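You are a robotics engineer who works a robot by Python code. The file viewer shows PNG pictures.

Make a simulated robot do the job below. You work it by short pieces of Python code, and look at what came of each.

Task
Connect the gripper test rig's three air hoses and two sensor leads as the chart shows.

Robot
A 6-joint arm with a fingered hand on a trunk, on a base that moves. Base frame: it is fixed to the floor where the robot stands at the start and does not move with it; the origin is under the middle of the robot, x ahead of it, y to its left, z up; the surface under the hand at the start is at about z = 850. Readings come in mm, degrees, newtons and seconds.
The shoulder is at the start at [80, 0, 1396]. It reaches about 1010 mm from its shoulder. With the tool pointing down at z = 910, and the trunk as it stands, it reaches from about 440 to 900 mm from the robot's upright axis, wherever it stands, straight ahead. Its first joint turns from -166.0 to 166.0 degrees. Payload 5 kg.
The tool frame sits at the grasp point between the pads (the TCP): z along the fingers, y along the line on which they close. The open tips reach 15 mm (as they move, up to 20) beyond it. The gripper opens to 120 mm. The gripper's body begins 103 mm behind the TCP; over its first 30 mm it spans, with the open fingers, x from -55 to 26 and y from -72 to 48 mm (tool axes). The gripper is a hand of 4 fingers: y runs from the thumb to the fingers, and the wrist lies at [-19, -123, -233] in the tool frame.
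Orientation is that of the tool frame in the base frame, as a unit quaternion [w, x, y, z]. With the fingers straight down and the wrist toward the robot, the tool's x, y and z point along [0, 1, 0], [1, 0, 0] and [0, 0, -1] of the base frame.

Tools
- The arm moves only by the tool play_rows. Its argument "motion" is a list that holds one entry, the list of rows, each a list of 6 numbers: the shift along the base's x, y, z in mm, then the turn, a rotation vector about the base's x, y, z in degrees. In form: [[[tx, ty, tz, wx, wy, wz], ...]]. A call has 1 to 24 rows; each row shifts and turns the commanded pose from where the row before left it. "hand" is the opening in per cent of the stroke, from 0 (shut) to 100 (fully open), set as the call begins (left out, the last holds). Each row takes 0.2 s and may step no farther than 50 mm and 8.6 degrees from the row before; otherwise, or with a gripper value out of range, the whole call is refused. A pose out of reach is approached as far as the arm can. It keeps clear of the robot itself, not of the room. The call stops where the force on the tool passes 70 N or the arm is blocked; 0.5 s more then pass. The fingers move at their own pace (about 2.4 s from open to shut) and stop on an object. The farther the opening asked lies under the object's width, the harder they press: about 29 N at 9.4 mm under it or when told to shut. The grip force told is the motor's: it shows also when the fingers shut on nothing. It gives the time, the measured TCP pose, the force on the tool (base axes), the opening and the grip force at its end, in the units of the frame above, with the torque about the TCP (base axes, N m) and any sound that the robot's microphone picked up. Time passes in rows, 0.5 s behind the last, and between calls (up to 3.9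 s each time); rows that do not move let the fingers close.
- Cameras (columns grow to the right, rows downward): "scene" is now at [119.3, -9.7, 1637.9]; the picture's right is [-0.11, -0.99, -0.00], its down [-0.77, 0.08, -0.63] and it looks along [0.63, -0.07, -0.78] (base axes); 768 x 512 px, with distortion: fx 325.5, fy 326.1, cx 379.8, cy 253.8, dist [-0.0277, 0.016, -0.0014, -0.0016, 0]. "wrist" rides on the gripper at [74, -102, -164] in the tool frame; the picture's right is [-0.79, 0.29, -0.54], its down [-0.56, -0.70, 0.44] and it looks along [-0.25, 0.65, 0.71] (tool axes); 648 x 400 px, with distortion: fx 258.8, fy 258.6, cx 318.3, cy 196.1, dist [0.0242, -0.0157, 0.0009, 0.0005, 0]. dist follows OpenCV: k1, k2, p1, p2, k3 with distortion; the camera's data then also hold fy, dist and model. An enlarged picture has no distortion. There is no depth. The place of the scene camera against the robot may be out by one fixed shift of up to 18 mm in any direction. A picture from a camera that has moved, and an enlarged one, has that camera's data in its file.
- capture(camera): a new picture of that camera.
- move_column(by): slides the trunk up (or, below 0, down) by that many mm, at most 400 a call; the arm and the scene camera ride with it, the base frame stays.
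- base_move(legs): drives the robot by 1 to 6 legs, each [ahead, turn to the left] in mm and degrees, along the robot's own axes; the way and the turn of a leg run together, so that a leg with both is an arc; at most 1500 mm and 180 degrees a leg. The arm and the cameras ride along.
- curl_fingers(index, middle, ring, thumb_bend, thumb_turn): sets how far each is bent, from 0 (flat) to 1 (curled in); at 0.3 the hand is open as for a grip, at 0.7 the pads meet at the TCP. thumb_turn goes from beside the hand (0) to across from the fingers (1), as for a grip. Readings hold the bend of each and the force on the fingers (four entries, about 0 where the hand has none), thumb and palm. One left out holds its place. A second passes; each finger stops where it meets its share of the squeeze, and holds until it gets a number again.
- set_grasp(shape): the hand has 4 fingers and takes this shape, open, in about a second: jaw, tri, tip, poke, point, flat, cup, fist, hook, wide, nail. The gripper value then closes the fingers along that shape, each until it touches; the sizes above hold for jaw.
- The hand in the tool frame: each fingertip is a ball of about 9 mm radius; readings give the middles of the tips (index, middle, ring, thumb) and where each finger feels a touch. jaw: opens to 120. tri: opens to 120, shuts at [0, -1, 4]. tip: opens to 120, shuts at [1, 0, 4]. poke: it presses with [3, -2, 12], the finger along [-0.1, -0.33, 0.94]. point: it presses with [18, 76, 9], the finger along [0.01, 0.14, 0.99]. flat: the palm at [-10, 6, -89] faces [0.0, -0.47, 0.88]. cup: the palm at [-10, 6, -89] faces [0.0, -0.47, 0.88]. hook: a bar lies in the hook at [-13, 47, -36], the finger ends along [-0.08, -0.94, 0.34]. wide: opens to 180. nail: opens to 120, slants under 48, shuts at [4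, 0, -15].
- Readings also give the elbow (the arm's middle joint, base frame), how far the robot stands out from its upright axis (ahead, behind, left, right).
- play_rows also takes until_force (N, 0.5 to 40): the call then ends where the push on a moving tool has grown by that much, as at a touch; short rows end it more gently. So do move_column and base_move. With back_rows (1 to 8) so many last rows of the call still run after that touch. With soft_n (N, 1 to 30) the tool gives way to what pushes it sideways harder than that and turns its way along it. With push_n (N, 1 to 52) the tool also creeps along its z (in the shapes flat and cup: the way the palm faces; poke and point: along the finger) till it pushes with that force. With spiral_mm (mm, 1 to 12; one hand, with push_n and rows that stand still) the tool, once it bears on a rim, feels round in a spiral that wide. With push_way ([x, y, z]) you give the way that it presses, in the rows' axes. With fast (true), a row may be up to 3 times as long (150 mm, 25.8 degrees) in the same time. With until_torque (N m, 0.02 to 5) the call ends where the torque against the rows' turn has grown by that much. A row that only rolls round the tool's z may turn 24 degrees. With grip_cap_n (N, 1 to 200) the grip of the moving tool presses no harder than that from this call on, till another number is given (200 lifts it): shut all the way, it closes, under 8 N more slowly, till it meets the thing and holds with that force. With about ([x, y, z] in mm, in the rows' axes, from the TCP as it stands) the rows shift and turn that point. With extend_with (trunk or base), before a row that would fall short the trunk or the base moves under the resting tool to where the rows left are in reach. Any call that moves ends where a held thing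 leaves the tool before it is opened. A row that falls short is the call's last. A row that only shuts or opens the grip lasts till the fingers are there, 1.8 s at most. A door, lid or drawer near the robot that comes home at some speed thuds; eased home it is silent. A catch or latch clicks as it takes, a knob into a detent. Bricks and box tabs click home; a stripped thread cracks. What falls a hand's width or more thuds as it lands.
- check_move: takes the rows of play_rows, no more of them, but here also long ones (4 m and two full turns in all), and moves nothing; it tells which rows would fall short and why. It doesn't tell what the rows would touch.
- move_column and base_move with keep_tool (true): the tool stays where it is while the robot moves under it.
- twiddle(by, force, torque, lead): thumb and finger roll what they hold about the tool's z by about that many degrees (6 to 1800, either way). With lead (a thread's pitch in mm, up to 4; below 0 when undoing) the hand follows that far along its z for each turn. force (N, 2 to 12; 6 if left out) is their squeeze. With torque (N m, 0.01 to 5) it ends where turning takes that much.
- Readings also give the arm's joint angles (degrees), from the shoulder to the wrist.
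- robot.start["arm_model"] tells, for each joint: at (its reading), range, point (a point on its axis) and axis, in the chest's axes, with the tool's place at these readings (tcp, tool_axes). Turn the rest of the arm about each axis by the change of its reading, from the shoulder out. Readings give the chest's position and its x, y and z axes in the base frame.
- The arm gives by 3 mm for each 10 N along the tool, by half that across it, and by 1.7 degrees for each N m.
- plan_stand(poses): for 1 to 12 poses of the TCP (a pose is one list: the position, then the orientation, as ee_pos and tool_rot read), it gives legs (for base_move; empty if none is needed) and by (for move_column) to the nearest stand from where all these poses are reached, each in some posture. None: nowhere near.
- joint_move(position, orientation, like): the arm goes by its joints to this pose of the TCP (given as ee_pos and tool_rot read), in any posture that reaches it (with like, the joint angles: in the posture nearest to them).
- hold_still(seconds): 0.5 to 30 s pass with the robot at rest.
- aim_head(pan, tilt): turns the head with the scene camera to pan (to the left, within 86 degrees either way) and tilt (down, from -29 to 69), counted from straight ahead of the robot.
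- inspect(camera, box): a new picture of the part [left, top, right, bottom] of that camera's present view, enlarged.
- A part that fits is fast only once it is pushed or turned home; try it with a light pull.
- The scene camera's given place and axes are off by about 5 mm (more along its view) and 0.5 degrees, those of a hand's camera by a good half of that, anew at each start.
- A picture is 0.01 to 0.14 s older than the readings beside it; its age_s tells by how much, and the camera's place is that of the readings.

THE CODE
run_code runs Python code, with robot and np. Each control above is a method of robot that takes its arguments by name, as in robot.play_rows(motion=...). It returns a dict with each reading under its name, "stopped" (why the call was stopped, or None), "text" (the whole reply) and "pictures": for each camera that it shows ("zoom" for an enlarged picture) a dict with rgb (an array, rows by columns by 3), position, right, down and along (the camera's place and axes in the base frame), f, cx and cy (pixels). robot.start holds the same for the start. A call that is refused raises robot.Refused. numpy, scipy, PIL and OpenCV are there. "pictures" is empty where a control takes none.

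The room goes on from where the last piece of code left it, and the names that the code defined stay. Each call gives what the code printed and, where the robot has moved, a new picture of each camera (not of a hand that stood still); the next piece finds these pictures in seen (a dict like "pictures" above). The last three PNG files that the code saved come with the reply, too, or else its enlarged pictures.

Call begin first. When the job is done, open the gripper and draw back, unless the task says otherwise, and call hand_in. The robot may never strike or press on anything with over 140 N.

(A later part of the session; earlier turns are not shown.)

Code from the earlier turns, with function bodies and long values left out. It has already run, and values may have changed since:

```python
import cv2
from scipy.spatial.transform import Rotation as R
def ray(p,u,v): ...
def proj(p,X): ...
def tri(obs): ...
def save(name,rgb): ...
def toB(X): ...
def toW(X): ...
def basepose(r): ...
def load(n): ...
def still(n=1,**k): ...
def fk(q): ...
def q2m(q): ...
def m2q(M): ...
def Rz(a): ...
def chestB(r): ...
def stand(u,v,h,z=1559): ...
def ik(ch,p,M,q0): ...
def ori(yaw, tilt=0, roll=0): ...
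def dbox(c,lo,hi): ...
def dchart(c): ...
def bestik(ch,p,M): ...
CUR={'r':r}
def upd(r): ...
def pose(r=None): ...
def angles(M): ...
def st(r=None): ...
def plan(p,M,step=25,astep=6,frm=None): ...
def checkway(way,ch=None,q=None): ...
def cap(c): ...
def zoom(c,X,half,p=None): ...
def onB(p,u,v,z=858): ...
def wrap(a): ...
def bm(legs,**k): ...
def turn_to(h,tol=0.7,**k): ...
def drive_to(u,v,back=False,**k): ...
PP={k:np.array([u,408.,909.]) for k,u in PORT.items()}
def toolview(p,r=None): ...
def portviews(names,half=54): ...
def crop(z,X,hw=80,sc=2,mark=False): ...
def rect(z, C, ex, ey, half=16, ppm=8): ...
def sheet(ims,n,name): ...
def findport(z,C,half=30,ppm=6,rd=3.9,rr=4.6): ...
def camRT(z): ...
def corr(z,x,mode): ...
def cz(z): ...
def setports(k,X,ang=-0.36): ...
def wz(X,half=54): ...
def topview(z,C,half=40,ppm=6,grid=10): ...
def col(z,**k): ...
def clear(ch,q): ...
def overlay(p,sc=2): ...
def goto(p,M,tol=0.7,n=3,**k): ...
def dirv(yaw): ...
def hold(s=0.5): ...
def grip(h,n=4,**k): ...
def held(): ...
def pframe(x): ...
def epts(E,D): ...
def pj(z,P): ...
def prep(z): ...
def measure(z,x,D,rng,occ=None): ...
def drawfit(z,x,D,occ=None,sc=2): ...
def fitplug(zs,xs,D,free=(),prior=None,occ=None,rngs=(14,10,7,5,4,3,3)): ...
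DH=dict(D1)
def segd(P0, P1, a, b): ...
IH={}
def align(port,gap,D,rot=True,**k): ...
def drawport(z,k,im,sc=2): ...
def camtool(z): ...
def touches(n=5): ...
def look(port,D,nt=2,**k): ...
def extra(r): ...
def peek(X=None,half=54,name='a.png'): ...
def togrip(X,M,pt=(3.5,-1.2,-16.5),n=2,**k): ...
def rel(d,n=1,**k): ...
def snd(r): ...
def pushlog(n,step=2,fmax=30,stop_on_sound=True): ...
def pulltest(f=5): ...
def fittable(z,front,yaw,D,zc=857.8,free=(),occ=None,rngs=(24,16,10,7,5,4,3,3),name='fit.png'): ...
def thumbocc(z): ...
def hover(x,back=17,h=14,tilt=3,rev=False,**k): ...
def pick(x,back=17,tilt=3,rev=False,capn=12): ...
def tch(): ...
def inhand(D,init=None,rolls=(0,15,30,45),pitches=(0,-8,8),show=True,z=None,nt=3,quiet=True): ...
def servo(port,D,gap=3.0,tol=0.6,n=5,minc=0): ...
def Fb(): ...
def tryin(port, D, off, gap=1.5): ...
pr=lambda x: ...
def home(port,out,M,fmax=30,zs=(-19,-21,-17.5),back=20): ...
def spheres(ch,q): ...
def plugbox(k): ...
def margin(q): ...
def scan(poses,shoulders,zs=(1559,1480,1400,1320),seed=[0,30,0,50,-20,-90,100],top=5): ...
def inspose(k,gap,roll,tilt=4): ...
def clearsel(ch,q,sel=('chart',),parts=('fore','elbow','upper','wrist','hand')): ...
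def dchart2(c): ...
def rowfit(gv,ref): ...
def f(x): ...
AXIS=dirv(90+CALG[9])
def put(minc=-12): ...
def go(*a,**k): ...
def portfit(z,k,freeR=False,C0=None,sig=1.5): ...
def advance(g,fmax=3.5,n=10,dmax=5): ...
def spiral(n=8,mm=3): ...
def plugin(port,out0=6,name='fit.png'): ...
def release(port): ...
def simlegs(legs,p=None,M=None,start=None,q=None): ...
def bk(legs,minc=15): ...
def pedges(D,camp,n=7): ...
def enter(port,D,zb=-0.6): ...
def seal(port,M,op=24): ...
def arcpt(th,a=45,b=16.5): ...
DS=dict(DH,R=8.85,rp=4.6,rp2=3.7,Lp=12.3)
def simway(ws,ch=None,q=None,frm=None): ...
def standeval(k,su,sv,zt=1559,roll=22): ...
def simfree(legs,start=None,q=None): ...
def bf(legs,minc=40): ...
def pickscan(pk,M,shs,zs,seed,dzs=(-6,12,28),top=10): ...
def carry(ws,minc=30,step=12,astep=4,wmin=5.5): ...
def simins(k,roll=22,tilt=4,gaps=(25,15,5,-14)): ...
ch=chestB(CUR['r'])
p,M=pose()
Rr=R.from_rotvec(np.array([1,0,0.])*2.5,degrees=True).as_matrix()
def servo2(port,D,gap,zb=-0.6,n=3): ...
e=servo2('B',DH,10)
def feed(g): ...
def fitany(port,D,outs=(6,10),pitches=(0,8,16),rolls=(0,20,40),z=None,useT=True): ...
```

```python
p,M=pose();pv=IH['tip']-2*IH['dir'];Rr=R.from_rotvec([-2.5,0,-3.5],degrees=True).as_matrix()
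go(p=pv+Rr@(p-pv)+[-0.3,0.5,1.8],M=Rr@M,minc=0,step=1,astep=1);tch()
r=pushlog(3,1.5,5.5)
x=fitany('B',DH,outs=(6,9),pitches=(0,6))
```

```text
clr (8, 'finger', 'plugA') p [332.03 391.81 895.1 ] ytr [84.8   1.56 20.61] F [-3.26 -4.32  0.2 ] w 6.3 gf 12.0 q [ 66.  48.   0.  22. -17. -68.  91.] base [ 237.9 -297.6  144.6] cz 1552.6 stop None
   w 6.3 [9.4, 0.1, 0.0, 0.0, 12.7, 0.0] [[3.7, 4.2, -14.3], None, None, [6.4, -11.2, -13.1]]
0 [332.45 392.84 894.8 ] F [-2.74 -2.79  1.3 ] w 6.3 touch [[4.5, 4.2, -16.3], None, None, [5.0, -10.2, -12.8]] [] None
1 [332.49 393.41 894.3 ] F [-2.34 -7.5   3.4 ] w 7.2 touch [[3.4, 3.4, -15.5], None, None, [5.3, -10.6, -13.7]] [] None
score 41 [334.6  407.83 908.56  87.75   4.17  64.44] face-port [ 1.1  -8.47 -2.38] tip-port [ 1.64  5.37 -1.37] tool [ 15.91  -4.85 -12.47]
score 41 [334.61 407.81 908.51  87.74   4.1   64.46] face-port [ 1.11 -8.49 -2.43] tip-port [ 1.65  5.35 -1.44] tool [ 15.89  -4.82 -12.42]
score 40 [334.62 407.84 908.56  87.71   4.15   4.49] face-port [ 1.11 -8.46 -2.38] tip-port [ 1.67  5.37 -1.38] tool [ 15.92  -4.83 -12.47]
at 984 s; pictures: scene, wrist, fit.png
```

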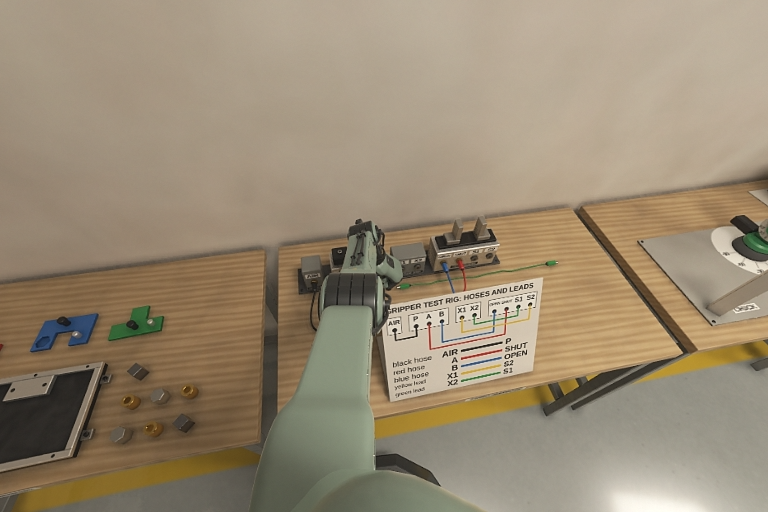

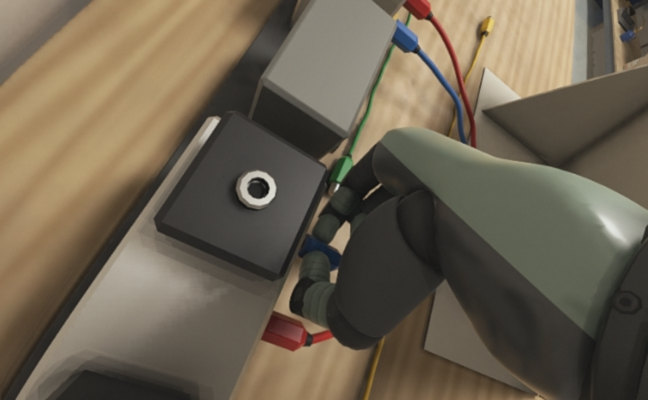

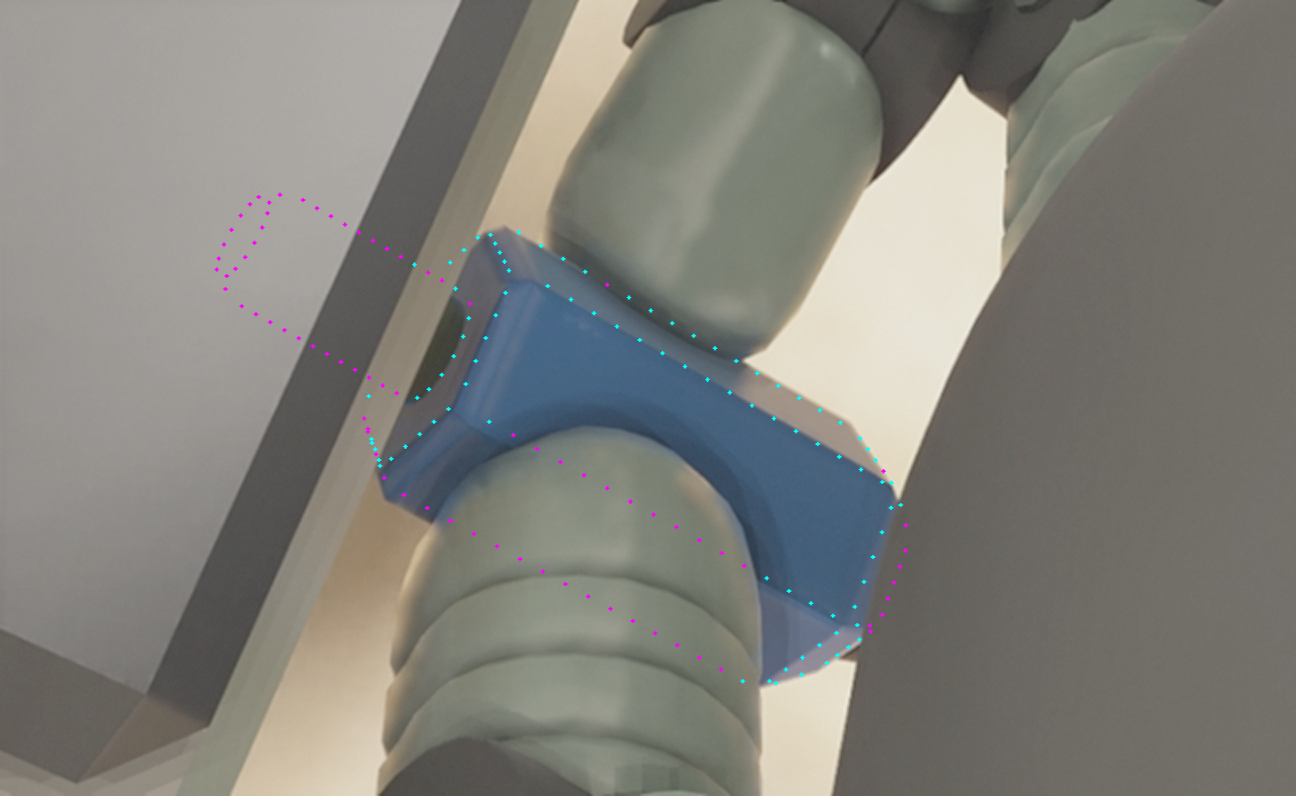

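```python
st();print(clear(chestB(CUR['r']),CUR['r']['joint angles']))
rel([-1.2,-1.0,1.0],2);hold();st();tch()
col(CUR['r']['chest position'][2]-18,keep_tool=True);hold();st();tch()
print('chart',clearsel(chestB(CUR['r']),CUR['r']['joint angles']))
x=fitany('B',DH,outs=(6,9),pitches=(0,6))
```

```text
p [333.25 393.14 894.7 ] ytr [84.92  1.58 20.6 ] F [-2.18 -5.1   0.2 ] w 7.1 gf 12.3 q [ 66.  51.   0.  15. -18. -64.  92.] base [ 237.9 -297.6  144.6] cz 1552.3 stop None
(7, 'finger', 'plugA')
p [332.73 392.82 894.6 ] ytr [84.9   1.47 20.64] F [-1.19 -1.98 -1.9 ] w 7.0 gf 12.6 q [ 66.  49.   0.  21. -18. -68.  91.] base [ 237.9 -297.6  144.6] cz 1552.5 stop None
   w 7.0 [9.6, 0.0, 0.1, 0.0, 11.5, 0.0] [[6.0, 4.8, -14.7], None, None, [7.3, -11.3, -12.8]]
p [332.59 392.83 894.7 ] ytr [84.9   1.47 20.64] F [-1.39 -1.75 -2.  ] w 7.0 gf 11.9 q [ 66.  44.   0.  32. -17. -75.  89.] base [ 237.9 -297.6  144.6] cz 1535.4 stop None
p [332.59 392.83 894.6 ] ytr [84.9   1.47 20.64] F [-0.24 -1.54 -2.5 ] w 7.0 gf 12.5 q [ 66.  45.   0.  32. -17. -74.  89.] base [ 237.9 -297.6  144.6] cz 1535.7 stop None
   w 7.0 [9.4, 0.0, 0.0, 0.1, 11.3, 0.0] [[4.3, 4.9, -15.0], None, None, [7.1, -11.2, -12.9]]
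chart 42
score 41 [333.59 409.34 909.06  87.49   0.76  62.77] face-port [ 0.09 -6.96 -1.88] tip-port [ 0.69  6.91 -1.7 ] tool [ 16.75  -5.03 -12.13]
score 35 [334.1  409.1  907.61  88.37   3.19  65.51] face-port [ 0.6  -7.2  -3.33] tip-port [ 0.99  6.65 -2.56] tool [ 16.52  -4.02 -10.96]
score 35 [334.54 410.63 909.67  87.13   1.76  13.84] face-port [ 1.04 -5.66 -1.26] tip-port [ 1.73  8.19 -0.84] tool [ 18.14  -4.47 -12.96]
at 989 s; pictures: scene, wrist, fit.png
```

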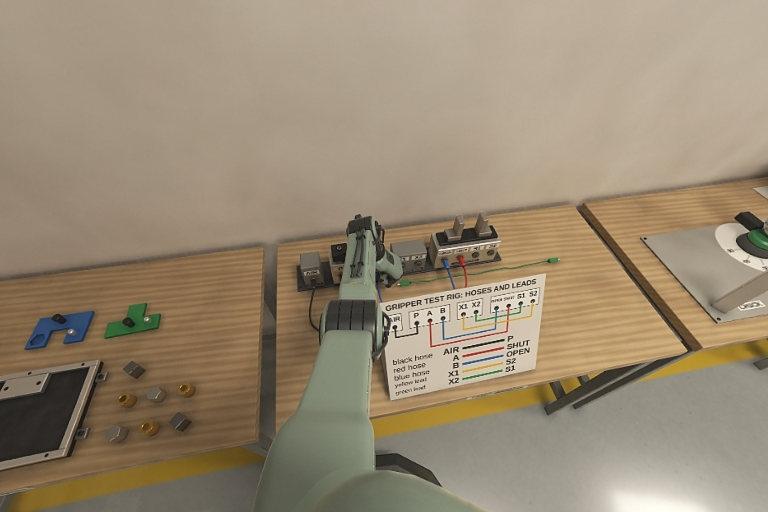

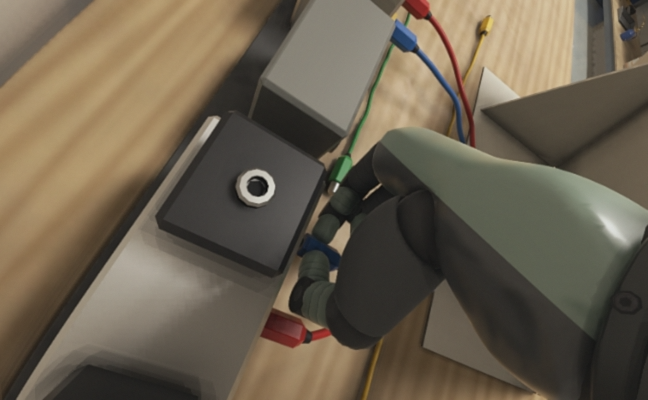

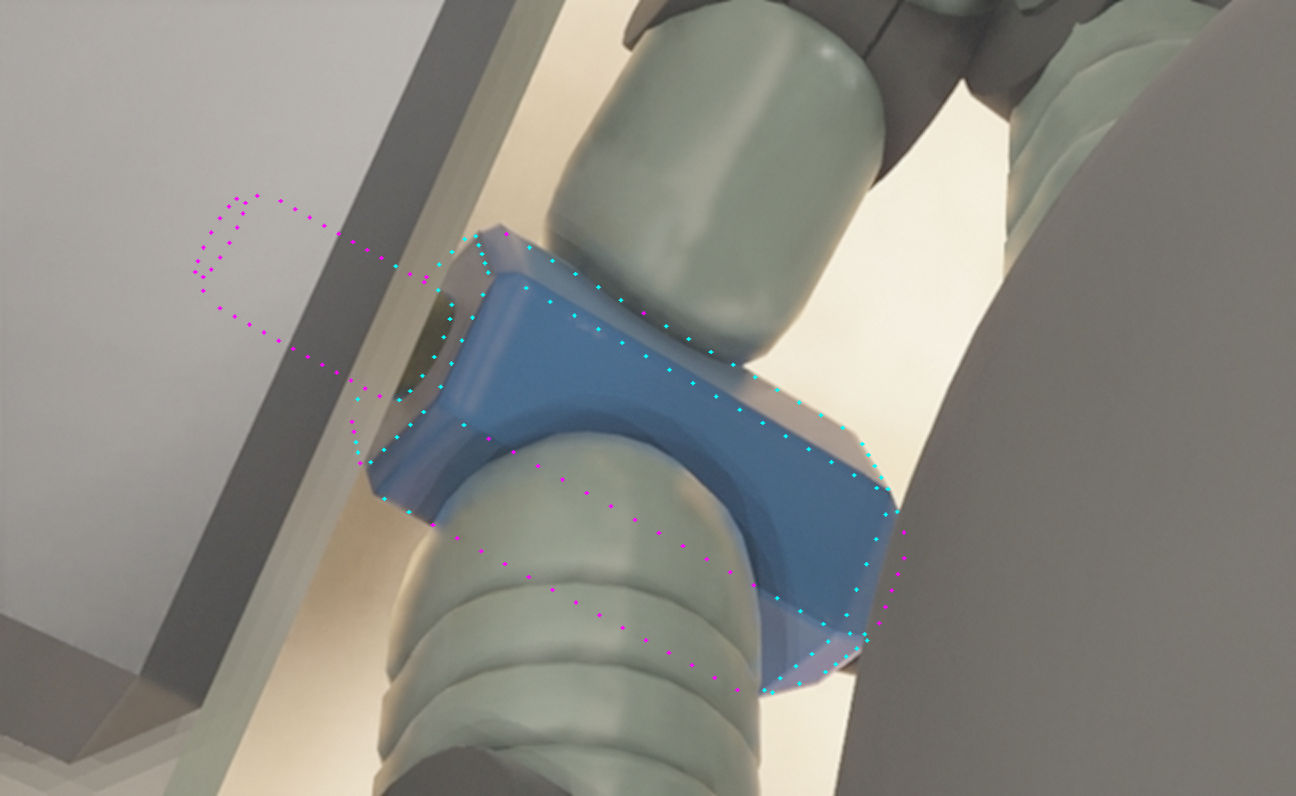

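```python
p,M=pose();pv=IH['tip']-4*IH['dir'];Rr=R.from_rotvec([0.8,0,1.5],degrees=True).as_matrix()
go(p=pv+Rr@(p-pv)+[-0.3,0.5,0],M=Rr@M,minc=0,step=1,astep=1);tch()
r=pushlog(5,1.5,8.5)
x=fitany('B',DH,outs=(4,7),pitches=(0,5))
```

```text
clr (8, 'finger', 'plugA') p [333.44 394.9  895.5 ] ytr [86.48  2.41 20.98] F [ 0.05 -2.48 -0.5 ] w 6.4 gf 12.1 q [ 66.  44.   0.  34. -16. -74.  87.] base [ 237.9 -297.6  144.6] cz 1535.7 stop None
   w 6.4 [9.7, 0.0, 0.0, 0.0, 10.6, 0.0] [[4.6, 5.3, -14.8], None, None, [4.5, -10.4, -13.5]]
0 [333.23 394.99 895.7 ] F [-0.58 -2.37 -0.9 ] w 6.3 touch [[4.6, 5.3, -15.5], None, None, [5.5, -11.1, -12.9]] [] None
1 [332.82 395.3  895.3 ] F [ 0.34 -5.55  0.7 ] w 6.2 touch [[5.1, 4.8, -16.3], None, None, [4.6, -10.7, -14.3]] [] None
2 [333.94 396.14 894.2 ] F [-0.28 -8.49  1.3 ] w 6.3 touch [[5.1, 4.5, -16.0], None, None, [3.7, -10.7, -15.3]] [] None
3 [332.96 398.48 894.8 ] F [-0.3  -8.77  1.  ] w 6.0 touch [[5.4, 4.8, -15.8], None, None, [1.5, -10.2, -14.3]] [] None
score 27 [336.42 411.46 910.48  86.6    4.67  64.76] face-port [ 2.92 -4.84 -0.46] tip-port [3.74 8.97 0.67] tool [ 13.98  -3.63 -15.02]
score 27 [336.38 411.6  910.83  86.7    4.97   4.59] face-port [ 2.88 -4.7  -0.11] tip-port [3.67 9.11 1.09] tool [ 14.13  -3.81 -15.33]
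score 27 [336.23 410.58 911.26  87.69   9.31  65.78] face-port [ 2.73 -5.72  0.32] tip-port [3.28 7.97 2.57] tool [ 13.12  -4.04 -15.74]
at 994 s; pictures: scene, wrist, fit.png
```

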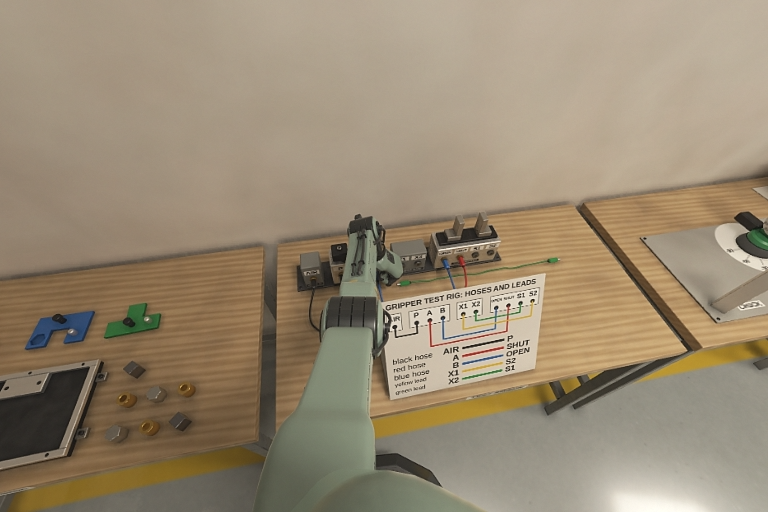

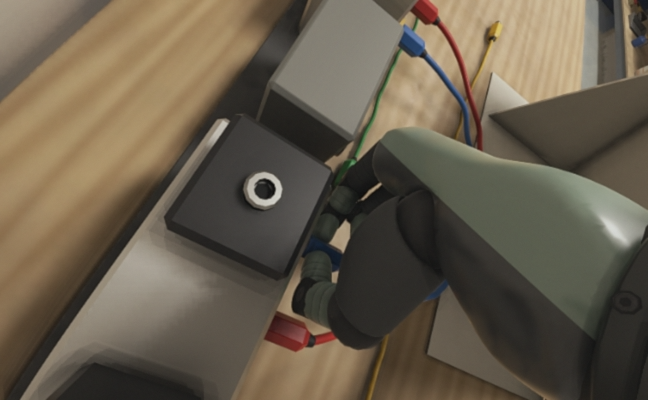

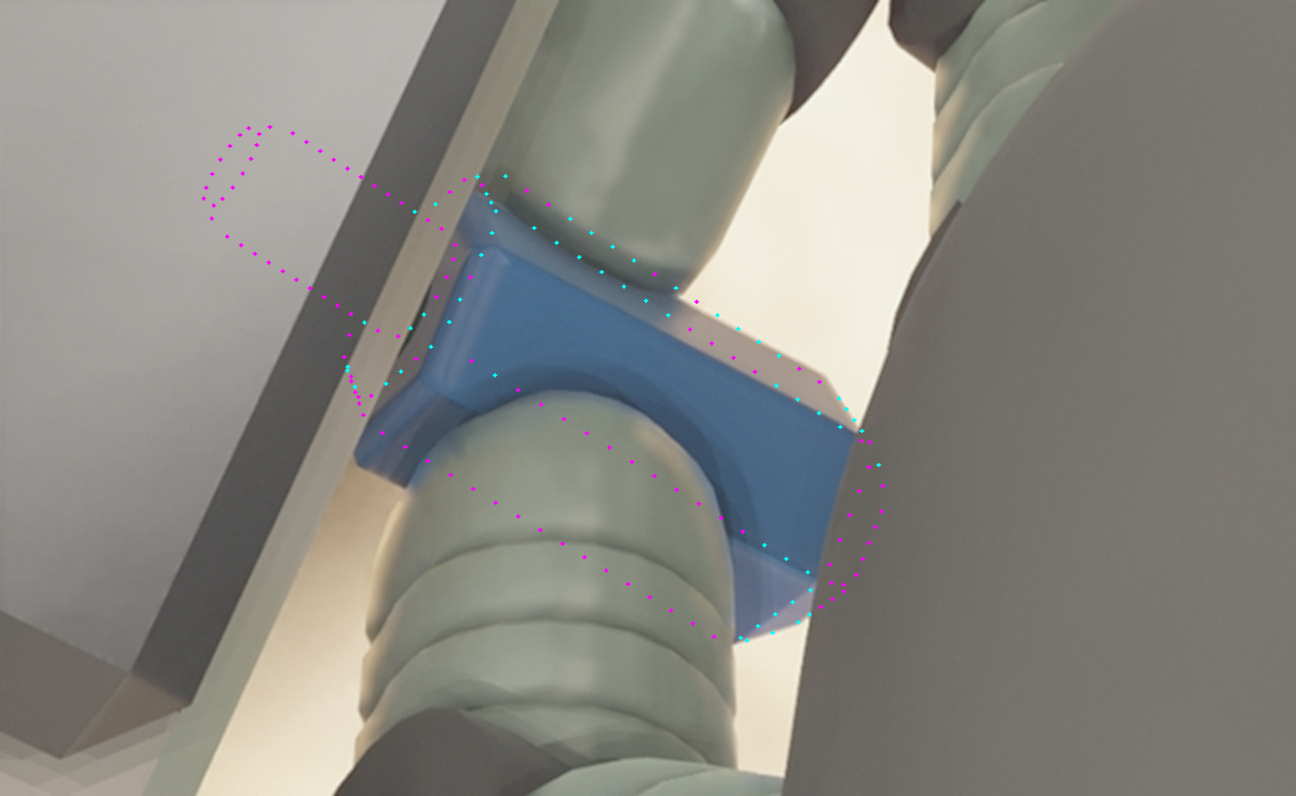

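```python
while Fb()[1]<-2: rel(-AXIS*2,2)
r=grip(24,6)
togrip(PP['B']-AXIS*(6+20),ori(90,5,22),pt=(3.5,-1.2,-17.0))
x=plugin('B');print('chart',clearsel(chestB(CUR['r']),CUR['r']['joint angles']))
```

```text
w 29.0 gf 0.0 ff [0.0, 0.0, 0.0, 0.0, 0.0, 0.0] tips [[3.9, 23.4, -14.2], [-11.4, -4.0, -57.0], [2.9, -25.4, -16.7]] F [0.32 0.55 0.5 ] None
pinch err [ 0.75  0.04 -1.03]
p [328.15 387.88 893.3 ] ytr [89.78  4.81 22.04] F [ 0.09  0.35 -0.3 ] w 29.0 gf 0.0 q [ 67.  39.   0.  43. -14. -75.  84.] base [ 237.9 -297.6  144.6] cz 1535.6 stop None
seated plug [334.19 411.64 910.43  89.68   1.27  -2.89] rel port [ 0.69 -4.66 -0.51] score 72
chart 20
at 1000 s; pictures: scene, wrist, fit.png
```

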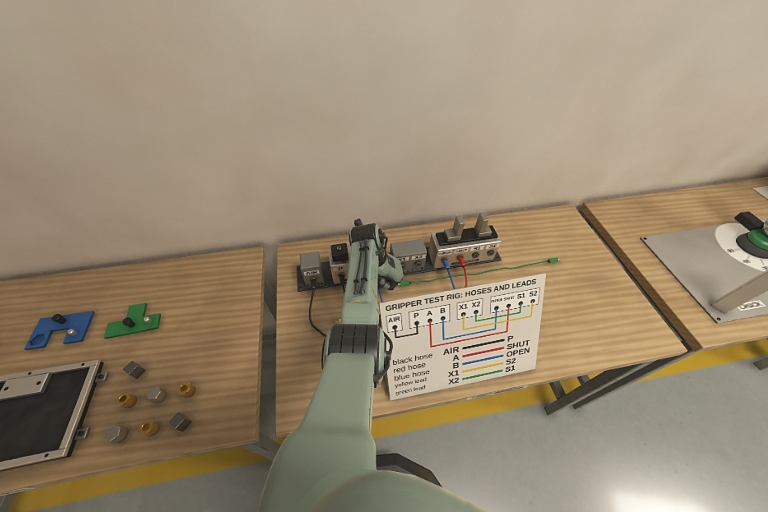

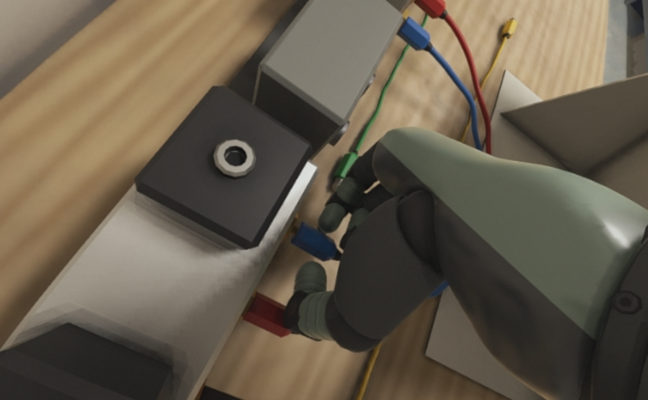

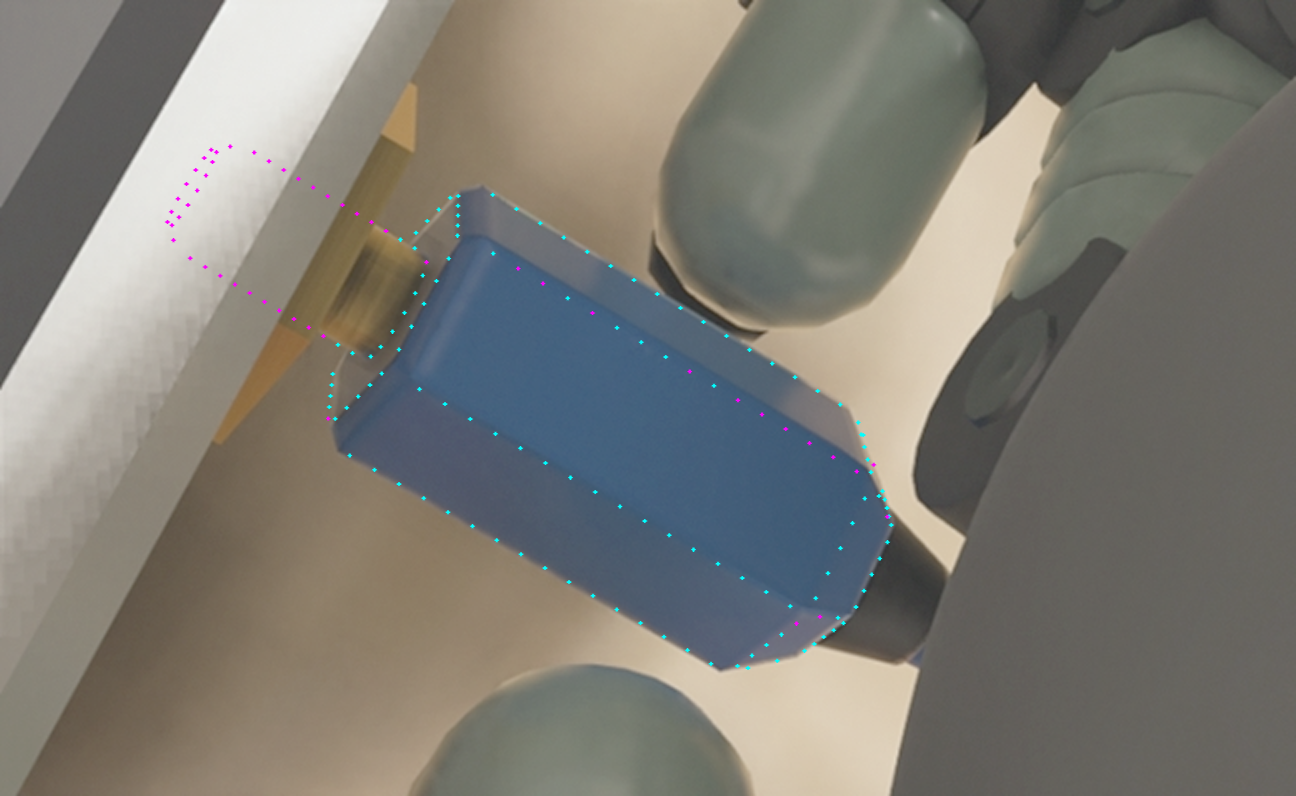

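```python
PP['B']=PP['B']+np.array([0.5,0,-0.3])
s=home('B',4.7,ori(90,5,22),zs=(-17.3,-19,-16))
if s: pulltest(5)
peek(PP['B']-AXIS*15)
```

```text
pinch err [0.7  0.38 2.03]
p [327.89 391.37 893.8 ] ytr [89.88  5.35 22.06] F [-0.05  0.36  0.4 ] w 29.0 gf 0.0 q [ 67.  39.   0.  43. -14. -75.  84.] base [ 237.9 -297.6  144.6] cz 1535.6 stop None
w 9.3 gf 28.0 ff [25.6, 0.1, 0.0, 0.0, 23.8, 0.1] tips [[5.1, 11.2, -14.9], [-11.1, -1.0, -69.8], [2.5, -15.3, -17.4]] F [-0.21  0.08 -0.1 ] None
[[5.0, 7.6, -16.1], None, None, [3.0, -8.5, -17.2]]
0 adv -0.2 F [ 2.41 -5.33  0.  ] gf 28.6 w 9.2 [] None
1 adv 1.1 F [ 1.15 -8.3  -0.1 ] gf 29.1 w 9.1 [] None
2 adv 2.0 F [  2.08 -11.34   0.9 ] gf 28.7 w 9.1 [] None
3 adv 1.8 F [  0.5  -15.91   1.  ] gf 29.3 w 9.1 [] None
4 adv 3.0 F [  1.39 -19.65   0.8 ] gf 29.5 w 8.8 [] None
5 adv 5.9 F [  2.02 -14.45   0.3 ] gf 29.1 w 8.7 ['heard: snap'] None
0 [328.57 397.42 892.8 ] F [  1.49 -19.16   1.8 ] w 8.9 touch [[5.2, 6.7, -15.4], None, None, [1.0, -8.2, -16.7]] [] None
  pull [328.49 397.22 893.  ] [  1.05 -15.16   0.  ] [] None
  pull [328.59 396.64 893.3 ] [ 1.44 -9.24 -0.2 ] [] None
  pull [328.52 396.58 894.6 ] [ 2.44 -1.72  0.1 ] [] None
  pull [328.51 396.43 894.8 ] [1.67 1.73 0.7 ] [] None
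  pull [327.85 396.12 893.9 ] [2.36 2.47 0.5 ] [] None
  pull [327.68 395.71 894.4 ] [ 2.55  4.22 -0.6 ] [] None
  pull [327.57 395.08 894.7 ] [ 1.11  8.15 -0.2 ] [] None
at 1013 s; pictures: scene, wrist, a.png
```

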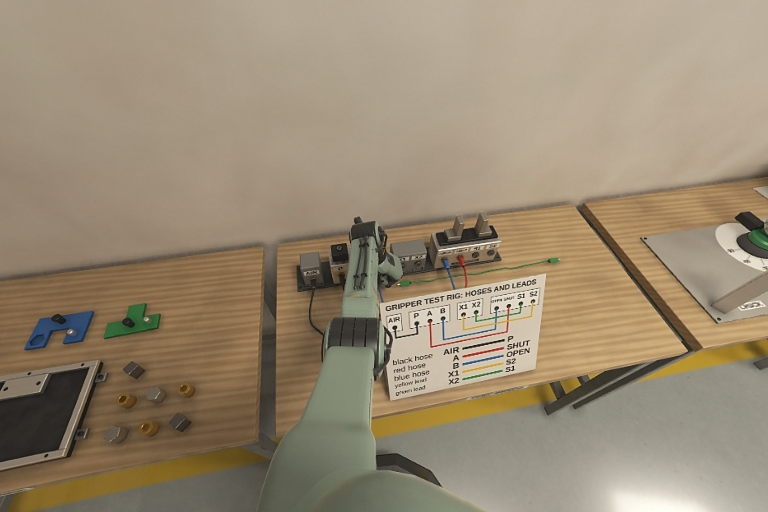

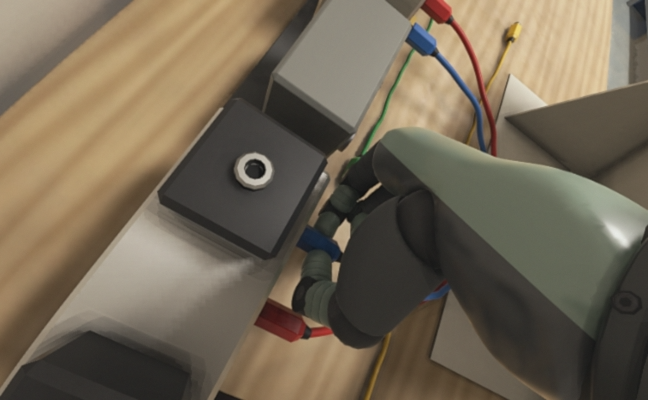

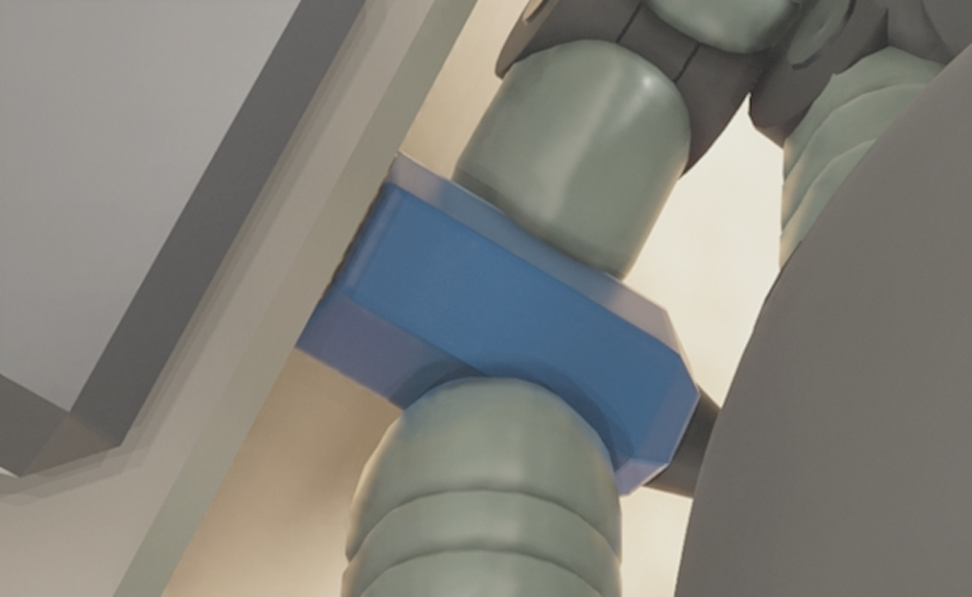

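```python
release('B');col(1559,keep_tool=True)
go(p=[335,335,1030],M=ori(100,10,20),minc=15)
peek(PP['B']-AXIS*15,54,'a.png')
go(p=[440,330,1130],M=ori(140,10,5),minc=20)
w=cap('wrist');save('b.png',cv2.resize(w['rgb'],None,fx=2,fy=2,interpolation=cv2.INTER_CUBIC))
go(p=[500,360,1180],M=ori(190,0,0),minc=20)
w2=cap('wrist');save('c.png',cv2.resize(w2['rgb'],None,fx=2,fy=2,interpolation=cv2.INTER_CUBIC))
```

```text
w 32.2 gf 0.0 ff [0.0, 0.0, 0.0, 0.0, 0.0, 0.1] tips [[3.3, 24.7, -15.1], [-11.3, -3.6, -56.0], [2.8, -25.8, -16.9]] F [-0.16 -0.27  0.3 ] None
clr (24, 'finger', 'valve') p [336.35 376.85 949.4 ] ytr [89.94  5.04 22.19] F [ 0.   0.  -0.7] w 32.2 gf 0.1 q [ 68.  35.   0.  60. -14. -87.  79.] base [ 237.9 -297.6  144.6] cz 1535.4 stop None
p [337.48 377.98 949.  ] ytr [90.06  4.86 22.28] F [-0.31 -0.4  -0.3 ] w 32.2 gf 0.0 q [ 68.  35.   0.  55. -14. -83.  80.] base [ 237.9 -297.6  144.6] cz 1557.8 stop None
clr (45, 'tip', 'valve') p [ 337.04  337.19 1028.5 ] ytr [99.81 10.14 19.81] F [0.16 0.27 0.5 ] w 32.2 gf 0.0 q [ 69.  25.   0.  85. -12. -95.  68.] base [ 237.9 -297.6  144.6] cz 1557.6 stop None
clr (82, 'fore', 'chart') p [ 438.29  329.33 1132.6 ] ytr [140.11   9.84   5.11] F [ 1.06  0.   -0.3 ] w 32.1 gf 0.0 q [ 83.  27.   0.  96.   1. -90.  16.] base [ 237.9 -297.6  144.6] cz 1556.5 stop None
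clr (107, 'finger', 'chart') p [ 498.1   358.17 1178.8 ] ytr [-169.9     0.47    0.01] F [ 0.89 -0.41  0.6 ] w 32.1 gf 0.0 q [ 92.  42.   0.  78.  26. -92. -39.] base [ 237.9 -297.6  144.6] cz 1556.5 stop None
at 1025 s; pictures: scene, wrist, a.png, b.png, c.png
```

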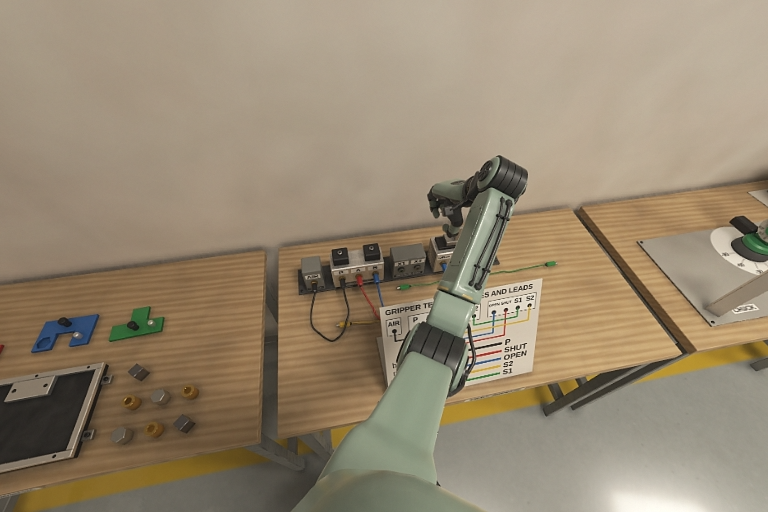

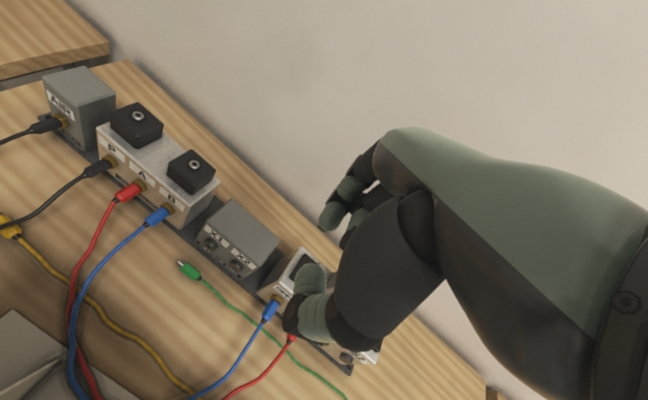

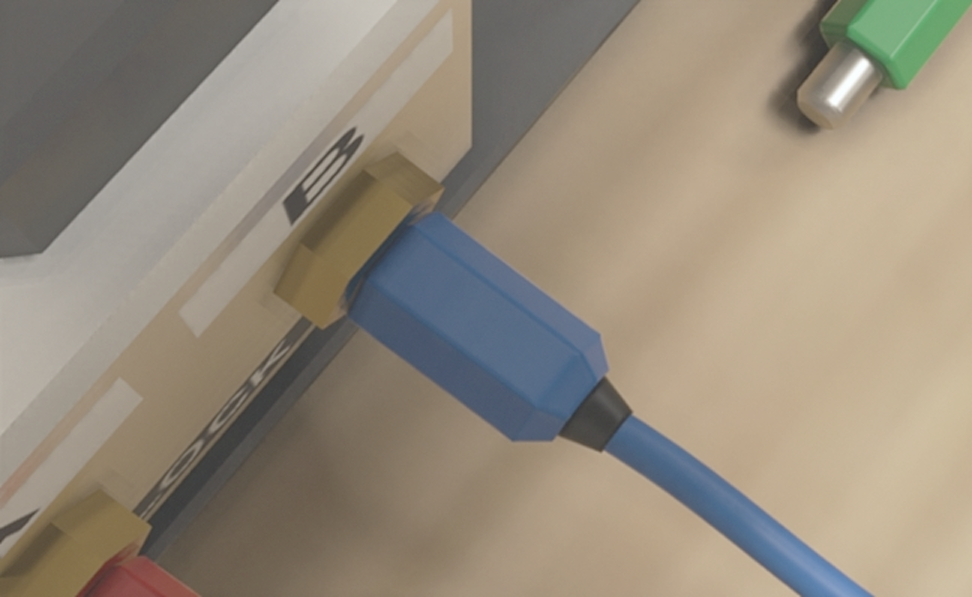

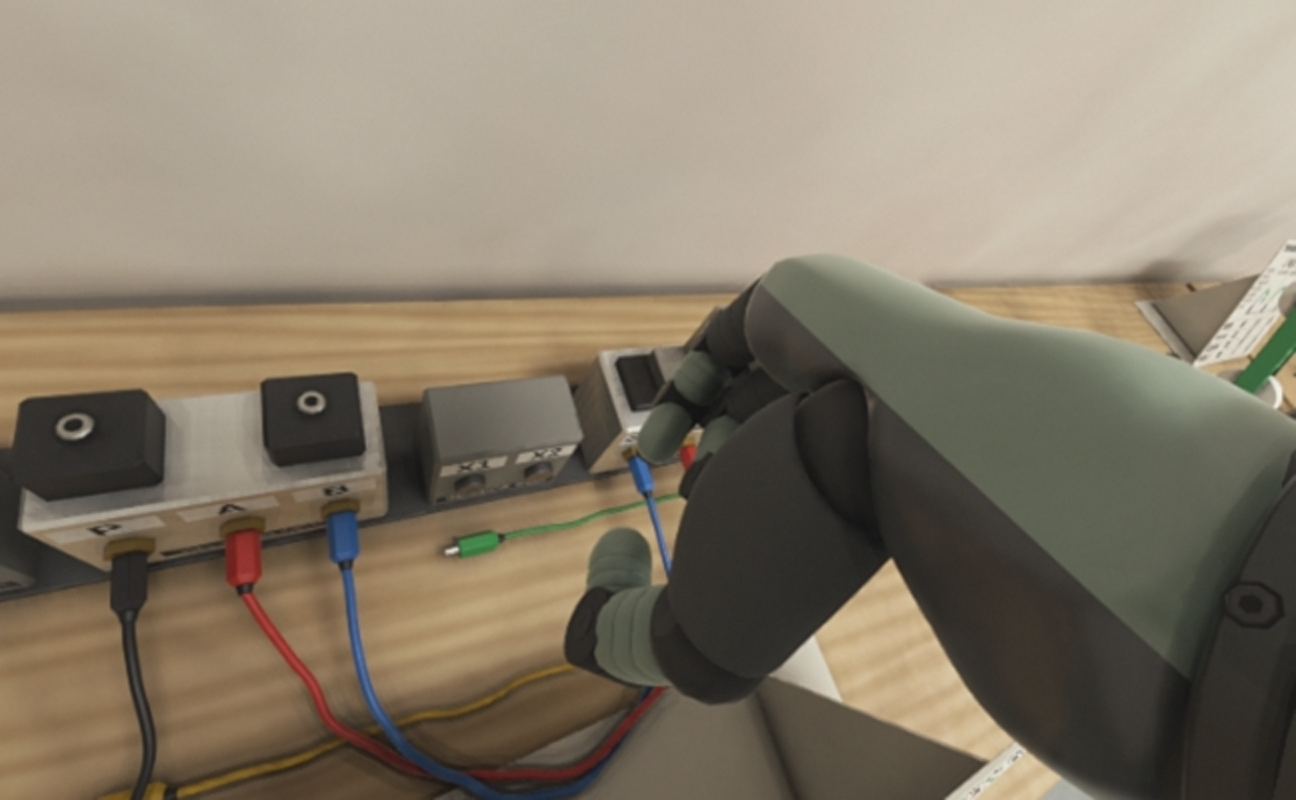

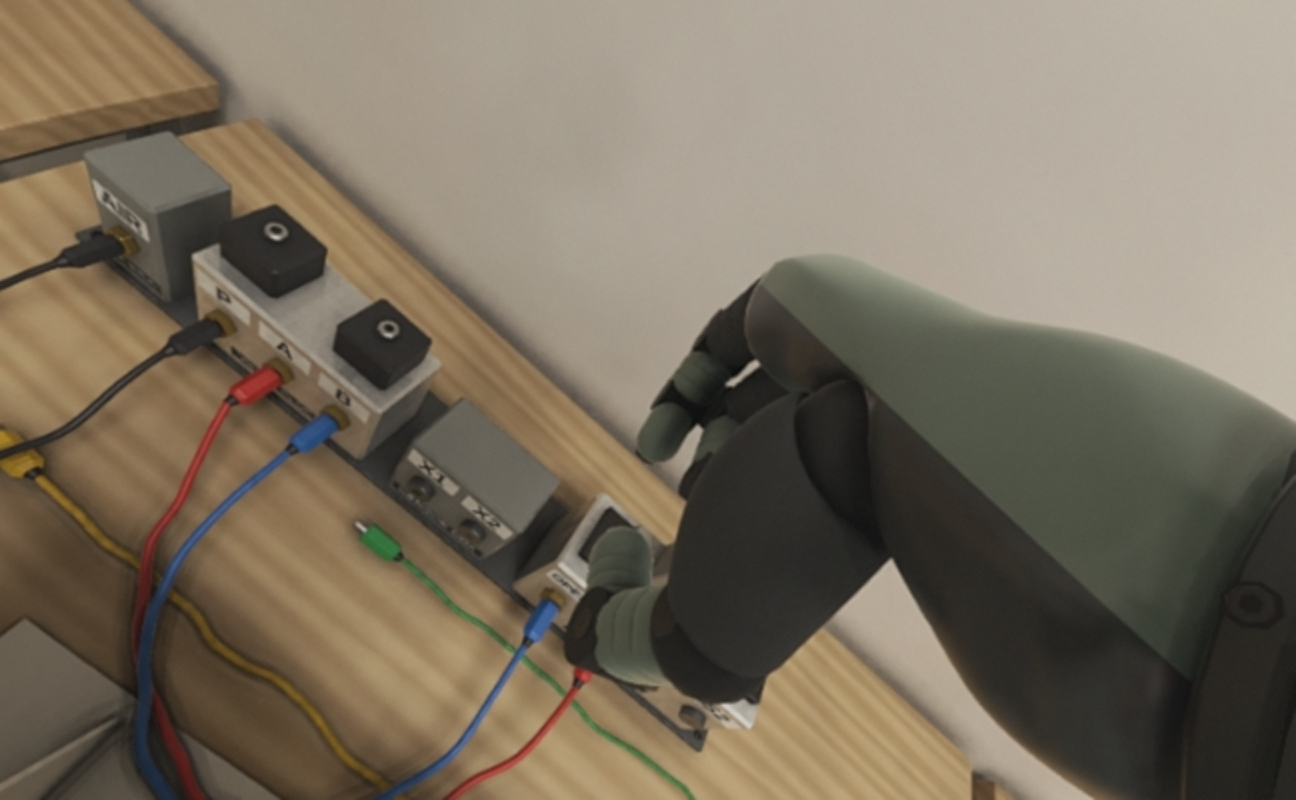

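```python
go(p=[420,335,1260],M=ori(170,25,0),minc=20)
u,v,h=basepose(CUR['r'])
bk([[0,172-h]])
bf([[-800,0]])
upd(robot.aim_head(pan=-70,tilt=55))
ch=chestB(CUR['r'])
S=spheres(ch,np.array(CUR['r']['joint angles']));print(sorted(set((s[2],s[1]) for s in S)))
for yaw in (180,190):
  for t in (0,4,8,12):
    M=ori(yaw,t,0);p=np.array([795,251,858])-M@np.array([3.5,-1,-15.5])
    q,e=ik(ch,p,M,[70,20,0,70,20,-70,-20]);print(yaw,t,round(e,1),q.round(),clear(ch,q),min((round(dchart2(s[0])-s[1]),s[2]) for s in spheres(ch,q)))
```

```text
clr (144, 'finger', 'chart') p [ 420.73  333.9  1258.7 ] ytr [169.98  24.79  -0.16] F [-0.31  0.66  0.2 ] w 32.1 gf 0.1 q [  92.   38.    0.   94.   36. -102.   -2.] base [ 237.9 -297.6  144.6] cz 1557.4 stop None
{'end': array([ 238., -298.,  172.]), 'clear': (173, 'fore', 'chart'), 'ikerr': 0.0, 'leg': 360, 'margin': 14, 'q': array([118.,  43.,   0.,  85.,  35., -98.,  -4.])}
p [ 416.    336.27 1260.3 ] ytr [170.42  24.68  -0.04] F [-0.13  0.15  0.4 ] w 32.1 gf 0.0 q [118.  43.   0.  85.  35. -98.  -4.] base [ 240.6 -298.   172.3] cz 1557.4 stop None
{'end': array([1033., -405.,  172.]), 'clear': (27, 'palm', 'nbR'), 'leg': 386, 'tcp': array([1213.,  228., 1260.])}
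Traceback (most recent call last):
  File "code149", line 4, in <module>
    bf([[-800,0]])
    ~~^^^^^^^^^^^^
  File "code127", line 11, in bf
    if s['clear'][0]<minc or s['leg']<340: raise RuntimeError('base move not safe')
                                           ^^^^^^^^^^^^^^^^^^^^^^^^^^^^^^^^^^^^^^^^
RuntimeError: base move not safe
at 1031 s; pictures: scene, wrist
```

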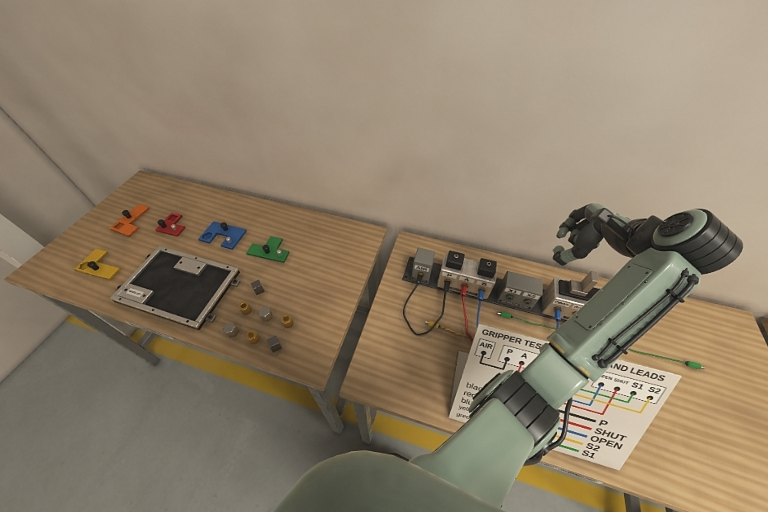

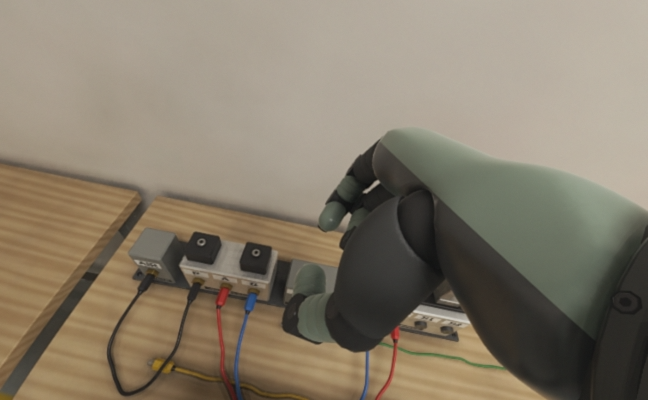

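```python
go(p=[150,335,1260],M=ori(180,25,0),minc=20)
bf([[-790,0]])
upd(robot.aim_head(pan=-70,tilt=55))
ch=chestB(CUR['r'])
S=spheres(ch,np.array(CUR['r']['joint angles']));print(sorted(set((s[2],s[1]) for s in S)))
for yaw in (180,190):
  for t in (0,4,8,12):
    M=ori(yaw,t,0);p=np.array([795,251,858])-M@np.array([3.5,-1,-15.5])
    q,e=ik(ch,p,M,[70,20,0,70,20,-70,-20]);print(yaw,t,round(e,1),q.round(),clear(ch,q),min((round(dchart2(s[0])-s[1]),s[2]) for s in spheres(ch,q)))
```

```text
clr (162, 'fore', 'chart') p [ 151.5   333.71 1260.4 ] ytr [-179.98   24.87   -0.16] F [0.45 0.4  0.7 ] w 32.1 gf 0.0 q [  95.   33.    0.  105.   28. -101.   11.] base [ 240.6 -298.   172.3] cz 1557.4 stop None
{'end': array([1023., -404.,  172.]), 'clear': (157, 'finger', 'chart'), 'leg': 387, 'tcp': array([ 940.,  229., 1261.])}
p [ 913.75  242.12 1261.5 ] ytr [-177.98   24.96   -0.19] F [-1.44 -0.33  0.4 ] w 32.1 gf 0.0 q [  95.   33.    0.  105.   28. -101.   11.] base [1022.3 -390.3  174.6] cz 1558.0 stop None
[('cam', 20), ('elbow', 70), ('finger', 9.5), ('finger', 11), ('finger', 12), ('finger', 20), ('fore', 50), ('hand', 42), ('palm', 20), ('tip', 9), ('tip', 10.5), ('upper', 60), ('wrist', 50)]
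180 0 0.0 [ 71.  25.   0.  49. -13. -39.  22.] (6, 'cam', 'chart') (6, 'cam')
180 4 0.0 [ 72.  25.   0.  50.  -7. -37.  18.] (7, 'cam', 'chart') (7, 'cam')
180 8 0.0 [ 74.  24.   0.  50.  -0. -36.  13.] (13, 'cam', 'chart') (13, 'cam')
180 12 0.0 [ 76.  24.   0.  49.   7. -35.   9.] (21, 'cam', 'chart') (21, 'cam')
190 0 0.0 [ 73.  25.   0.  49.  -1. -37.   2.] (7, 'cam', 'chart') (7, 'cam')
190 4 0.0 [ 75.  26.   0.  48.   6. -37.  -2.] (16, 'cam', 'chart') (16, 'cam')
190 8 0.0 [ 76.  26.   0.  47.  13. -36.  -7.] (26, 'cam', 'chart') (26, 'cam')
190 12 0.0 [ 78.  26.   0.  45.  20. -36. -12.] (29, 'tip', 'table') (36, 'cam')
at 1039 s; pictures: scene, wrist
```

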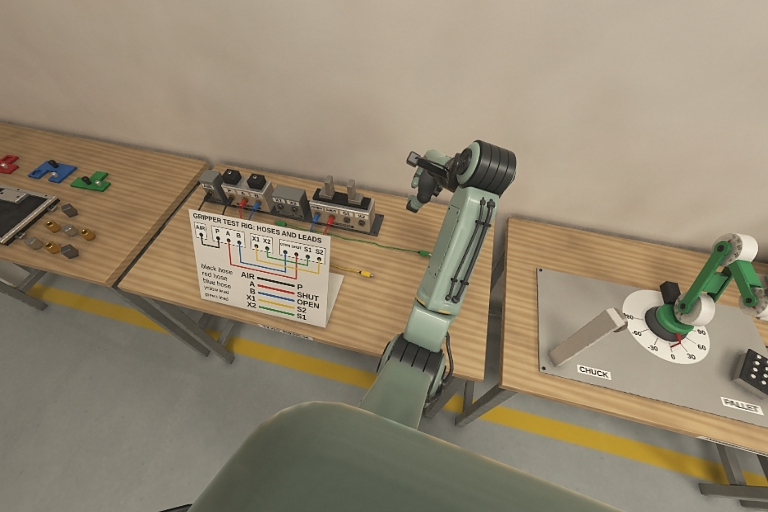

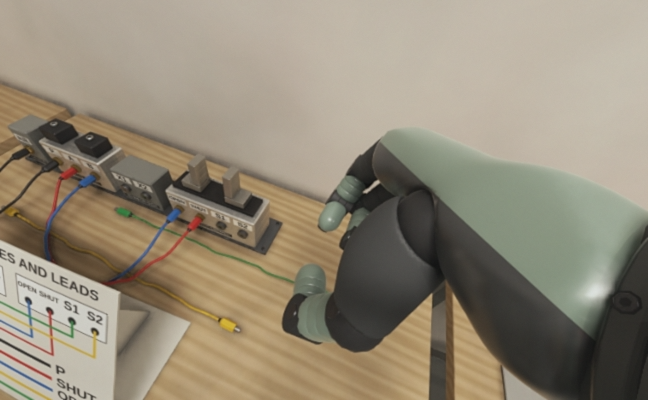

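```python
go(p=[900,255,1050],M=ori(182,12,0),minc=30)
go(p=[850,255,900],M=ori(182,9,0),minc=20)
z=wz(np.array([800,251,858.]),54)
save('a.png',topview(z,np.array([800,251,858.]),45,7))
xy,D2=fittable(z,(812,251),357,DS,free=tuple(DH),occ=thumbocc(z));print({k:round(float(v),2) for k,v in D2.items()})
```

```text
clr (163, 'cam', 'chart') p [ 897.55  252.13 1049.5 ] ytr [-177.7    12.49    0.15] F [ 0.4   0.75 -0.9 ] w 32.1 gf 0.1 q [ 88.  21.   0.  89.  14. -74.  -1.] base [1022.2 -390.3  174.5] cz 1557.5 stop None
clr (65, 'cam', 'chart') p [850.97 255.08 897.3 ] ytr [-178.28    8.38    0.08] F [ 0.7  -1.25  0.5 ] w 32.1 gf 0.1 q [ 81.  21.   0.  65.   7. -48.   2.] base [1022.2 -390.3  174.5] cz 1557.5 stop None
table fit [808.65 251.01 857.8  356.97  -0.07  -1.91] score 109
{'R': 8.9, 'cf': 1.13, 'Lb': 28.6, 'Lt': 3.6, 'Rt': 5.61, 'rp': 4.58, 'Lp': 12.0, 'cp': 1.33, 'rp2': 3.79}
at 1043 s; pictures: scene, wrist, a.png, fit.png
```

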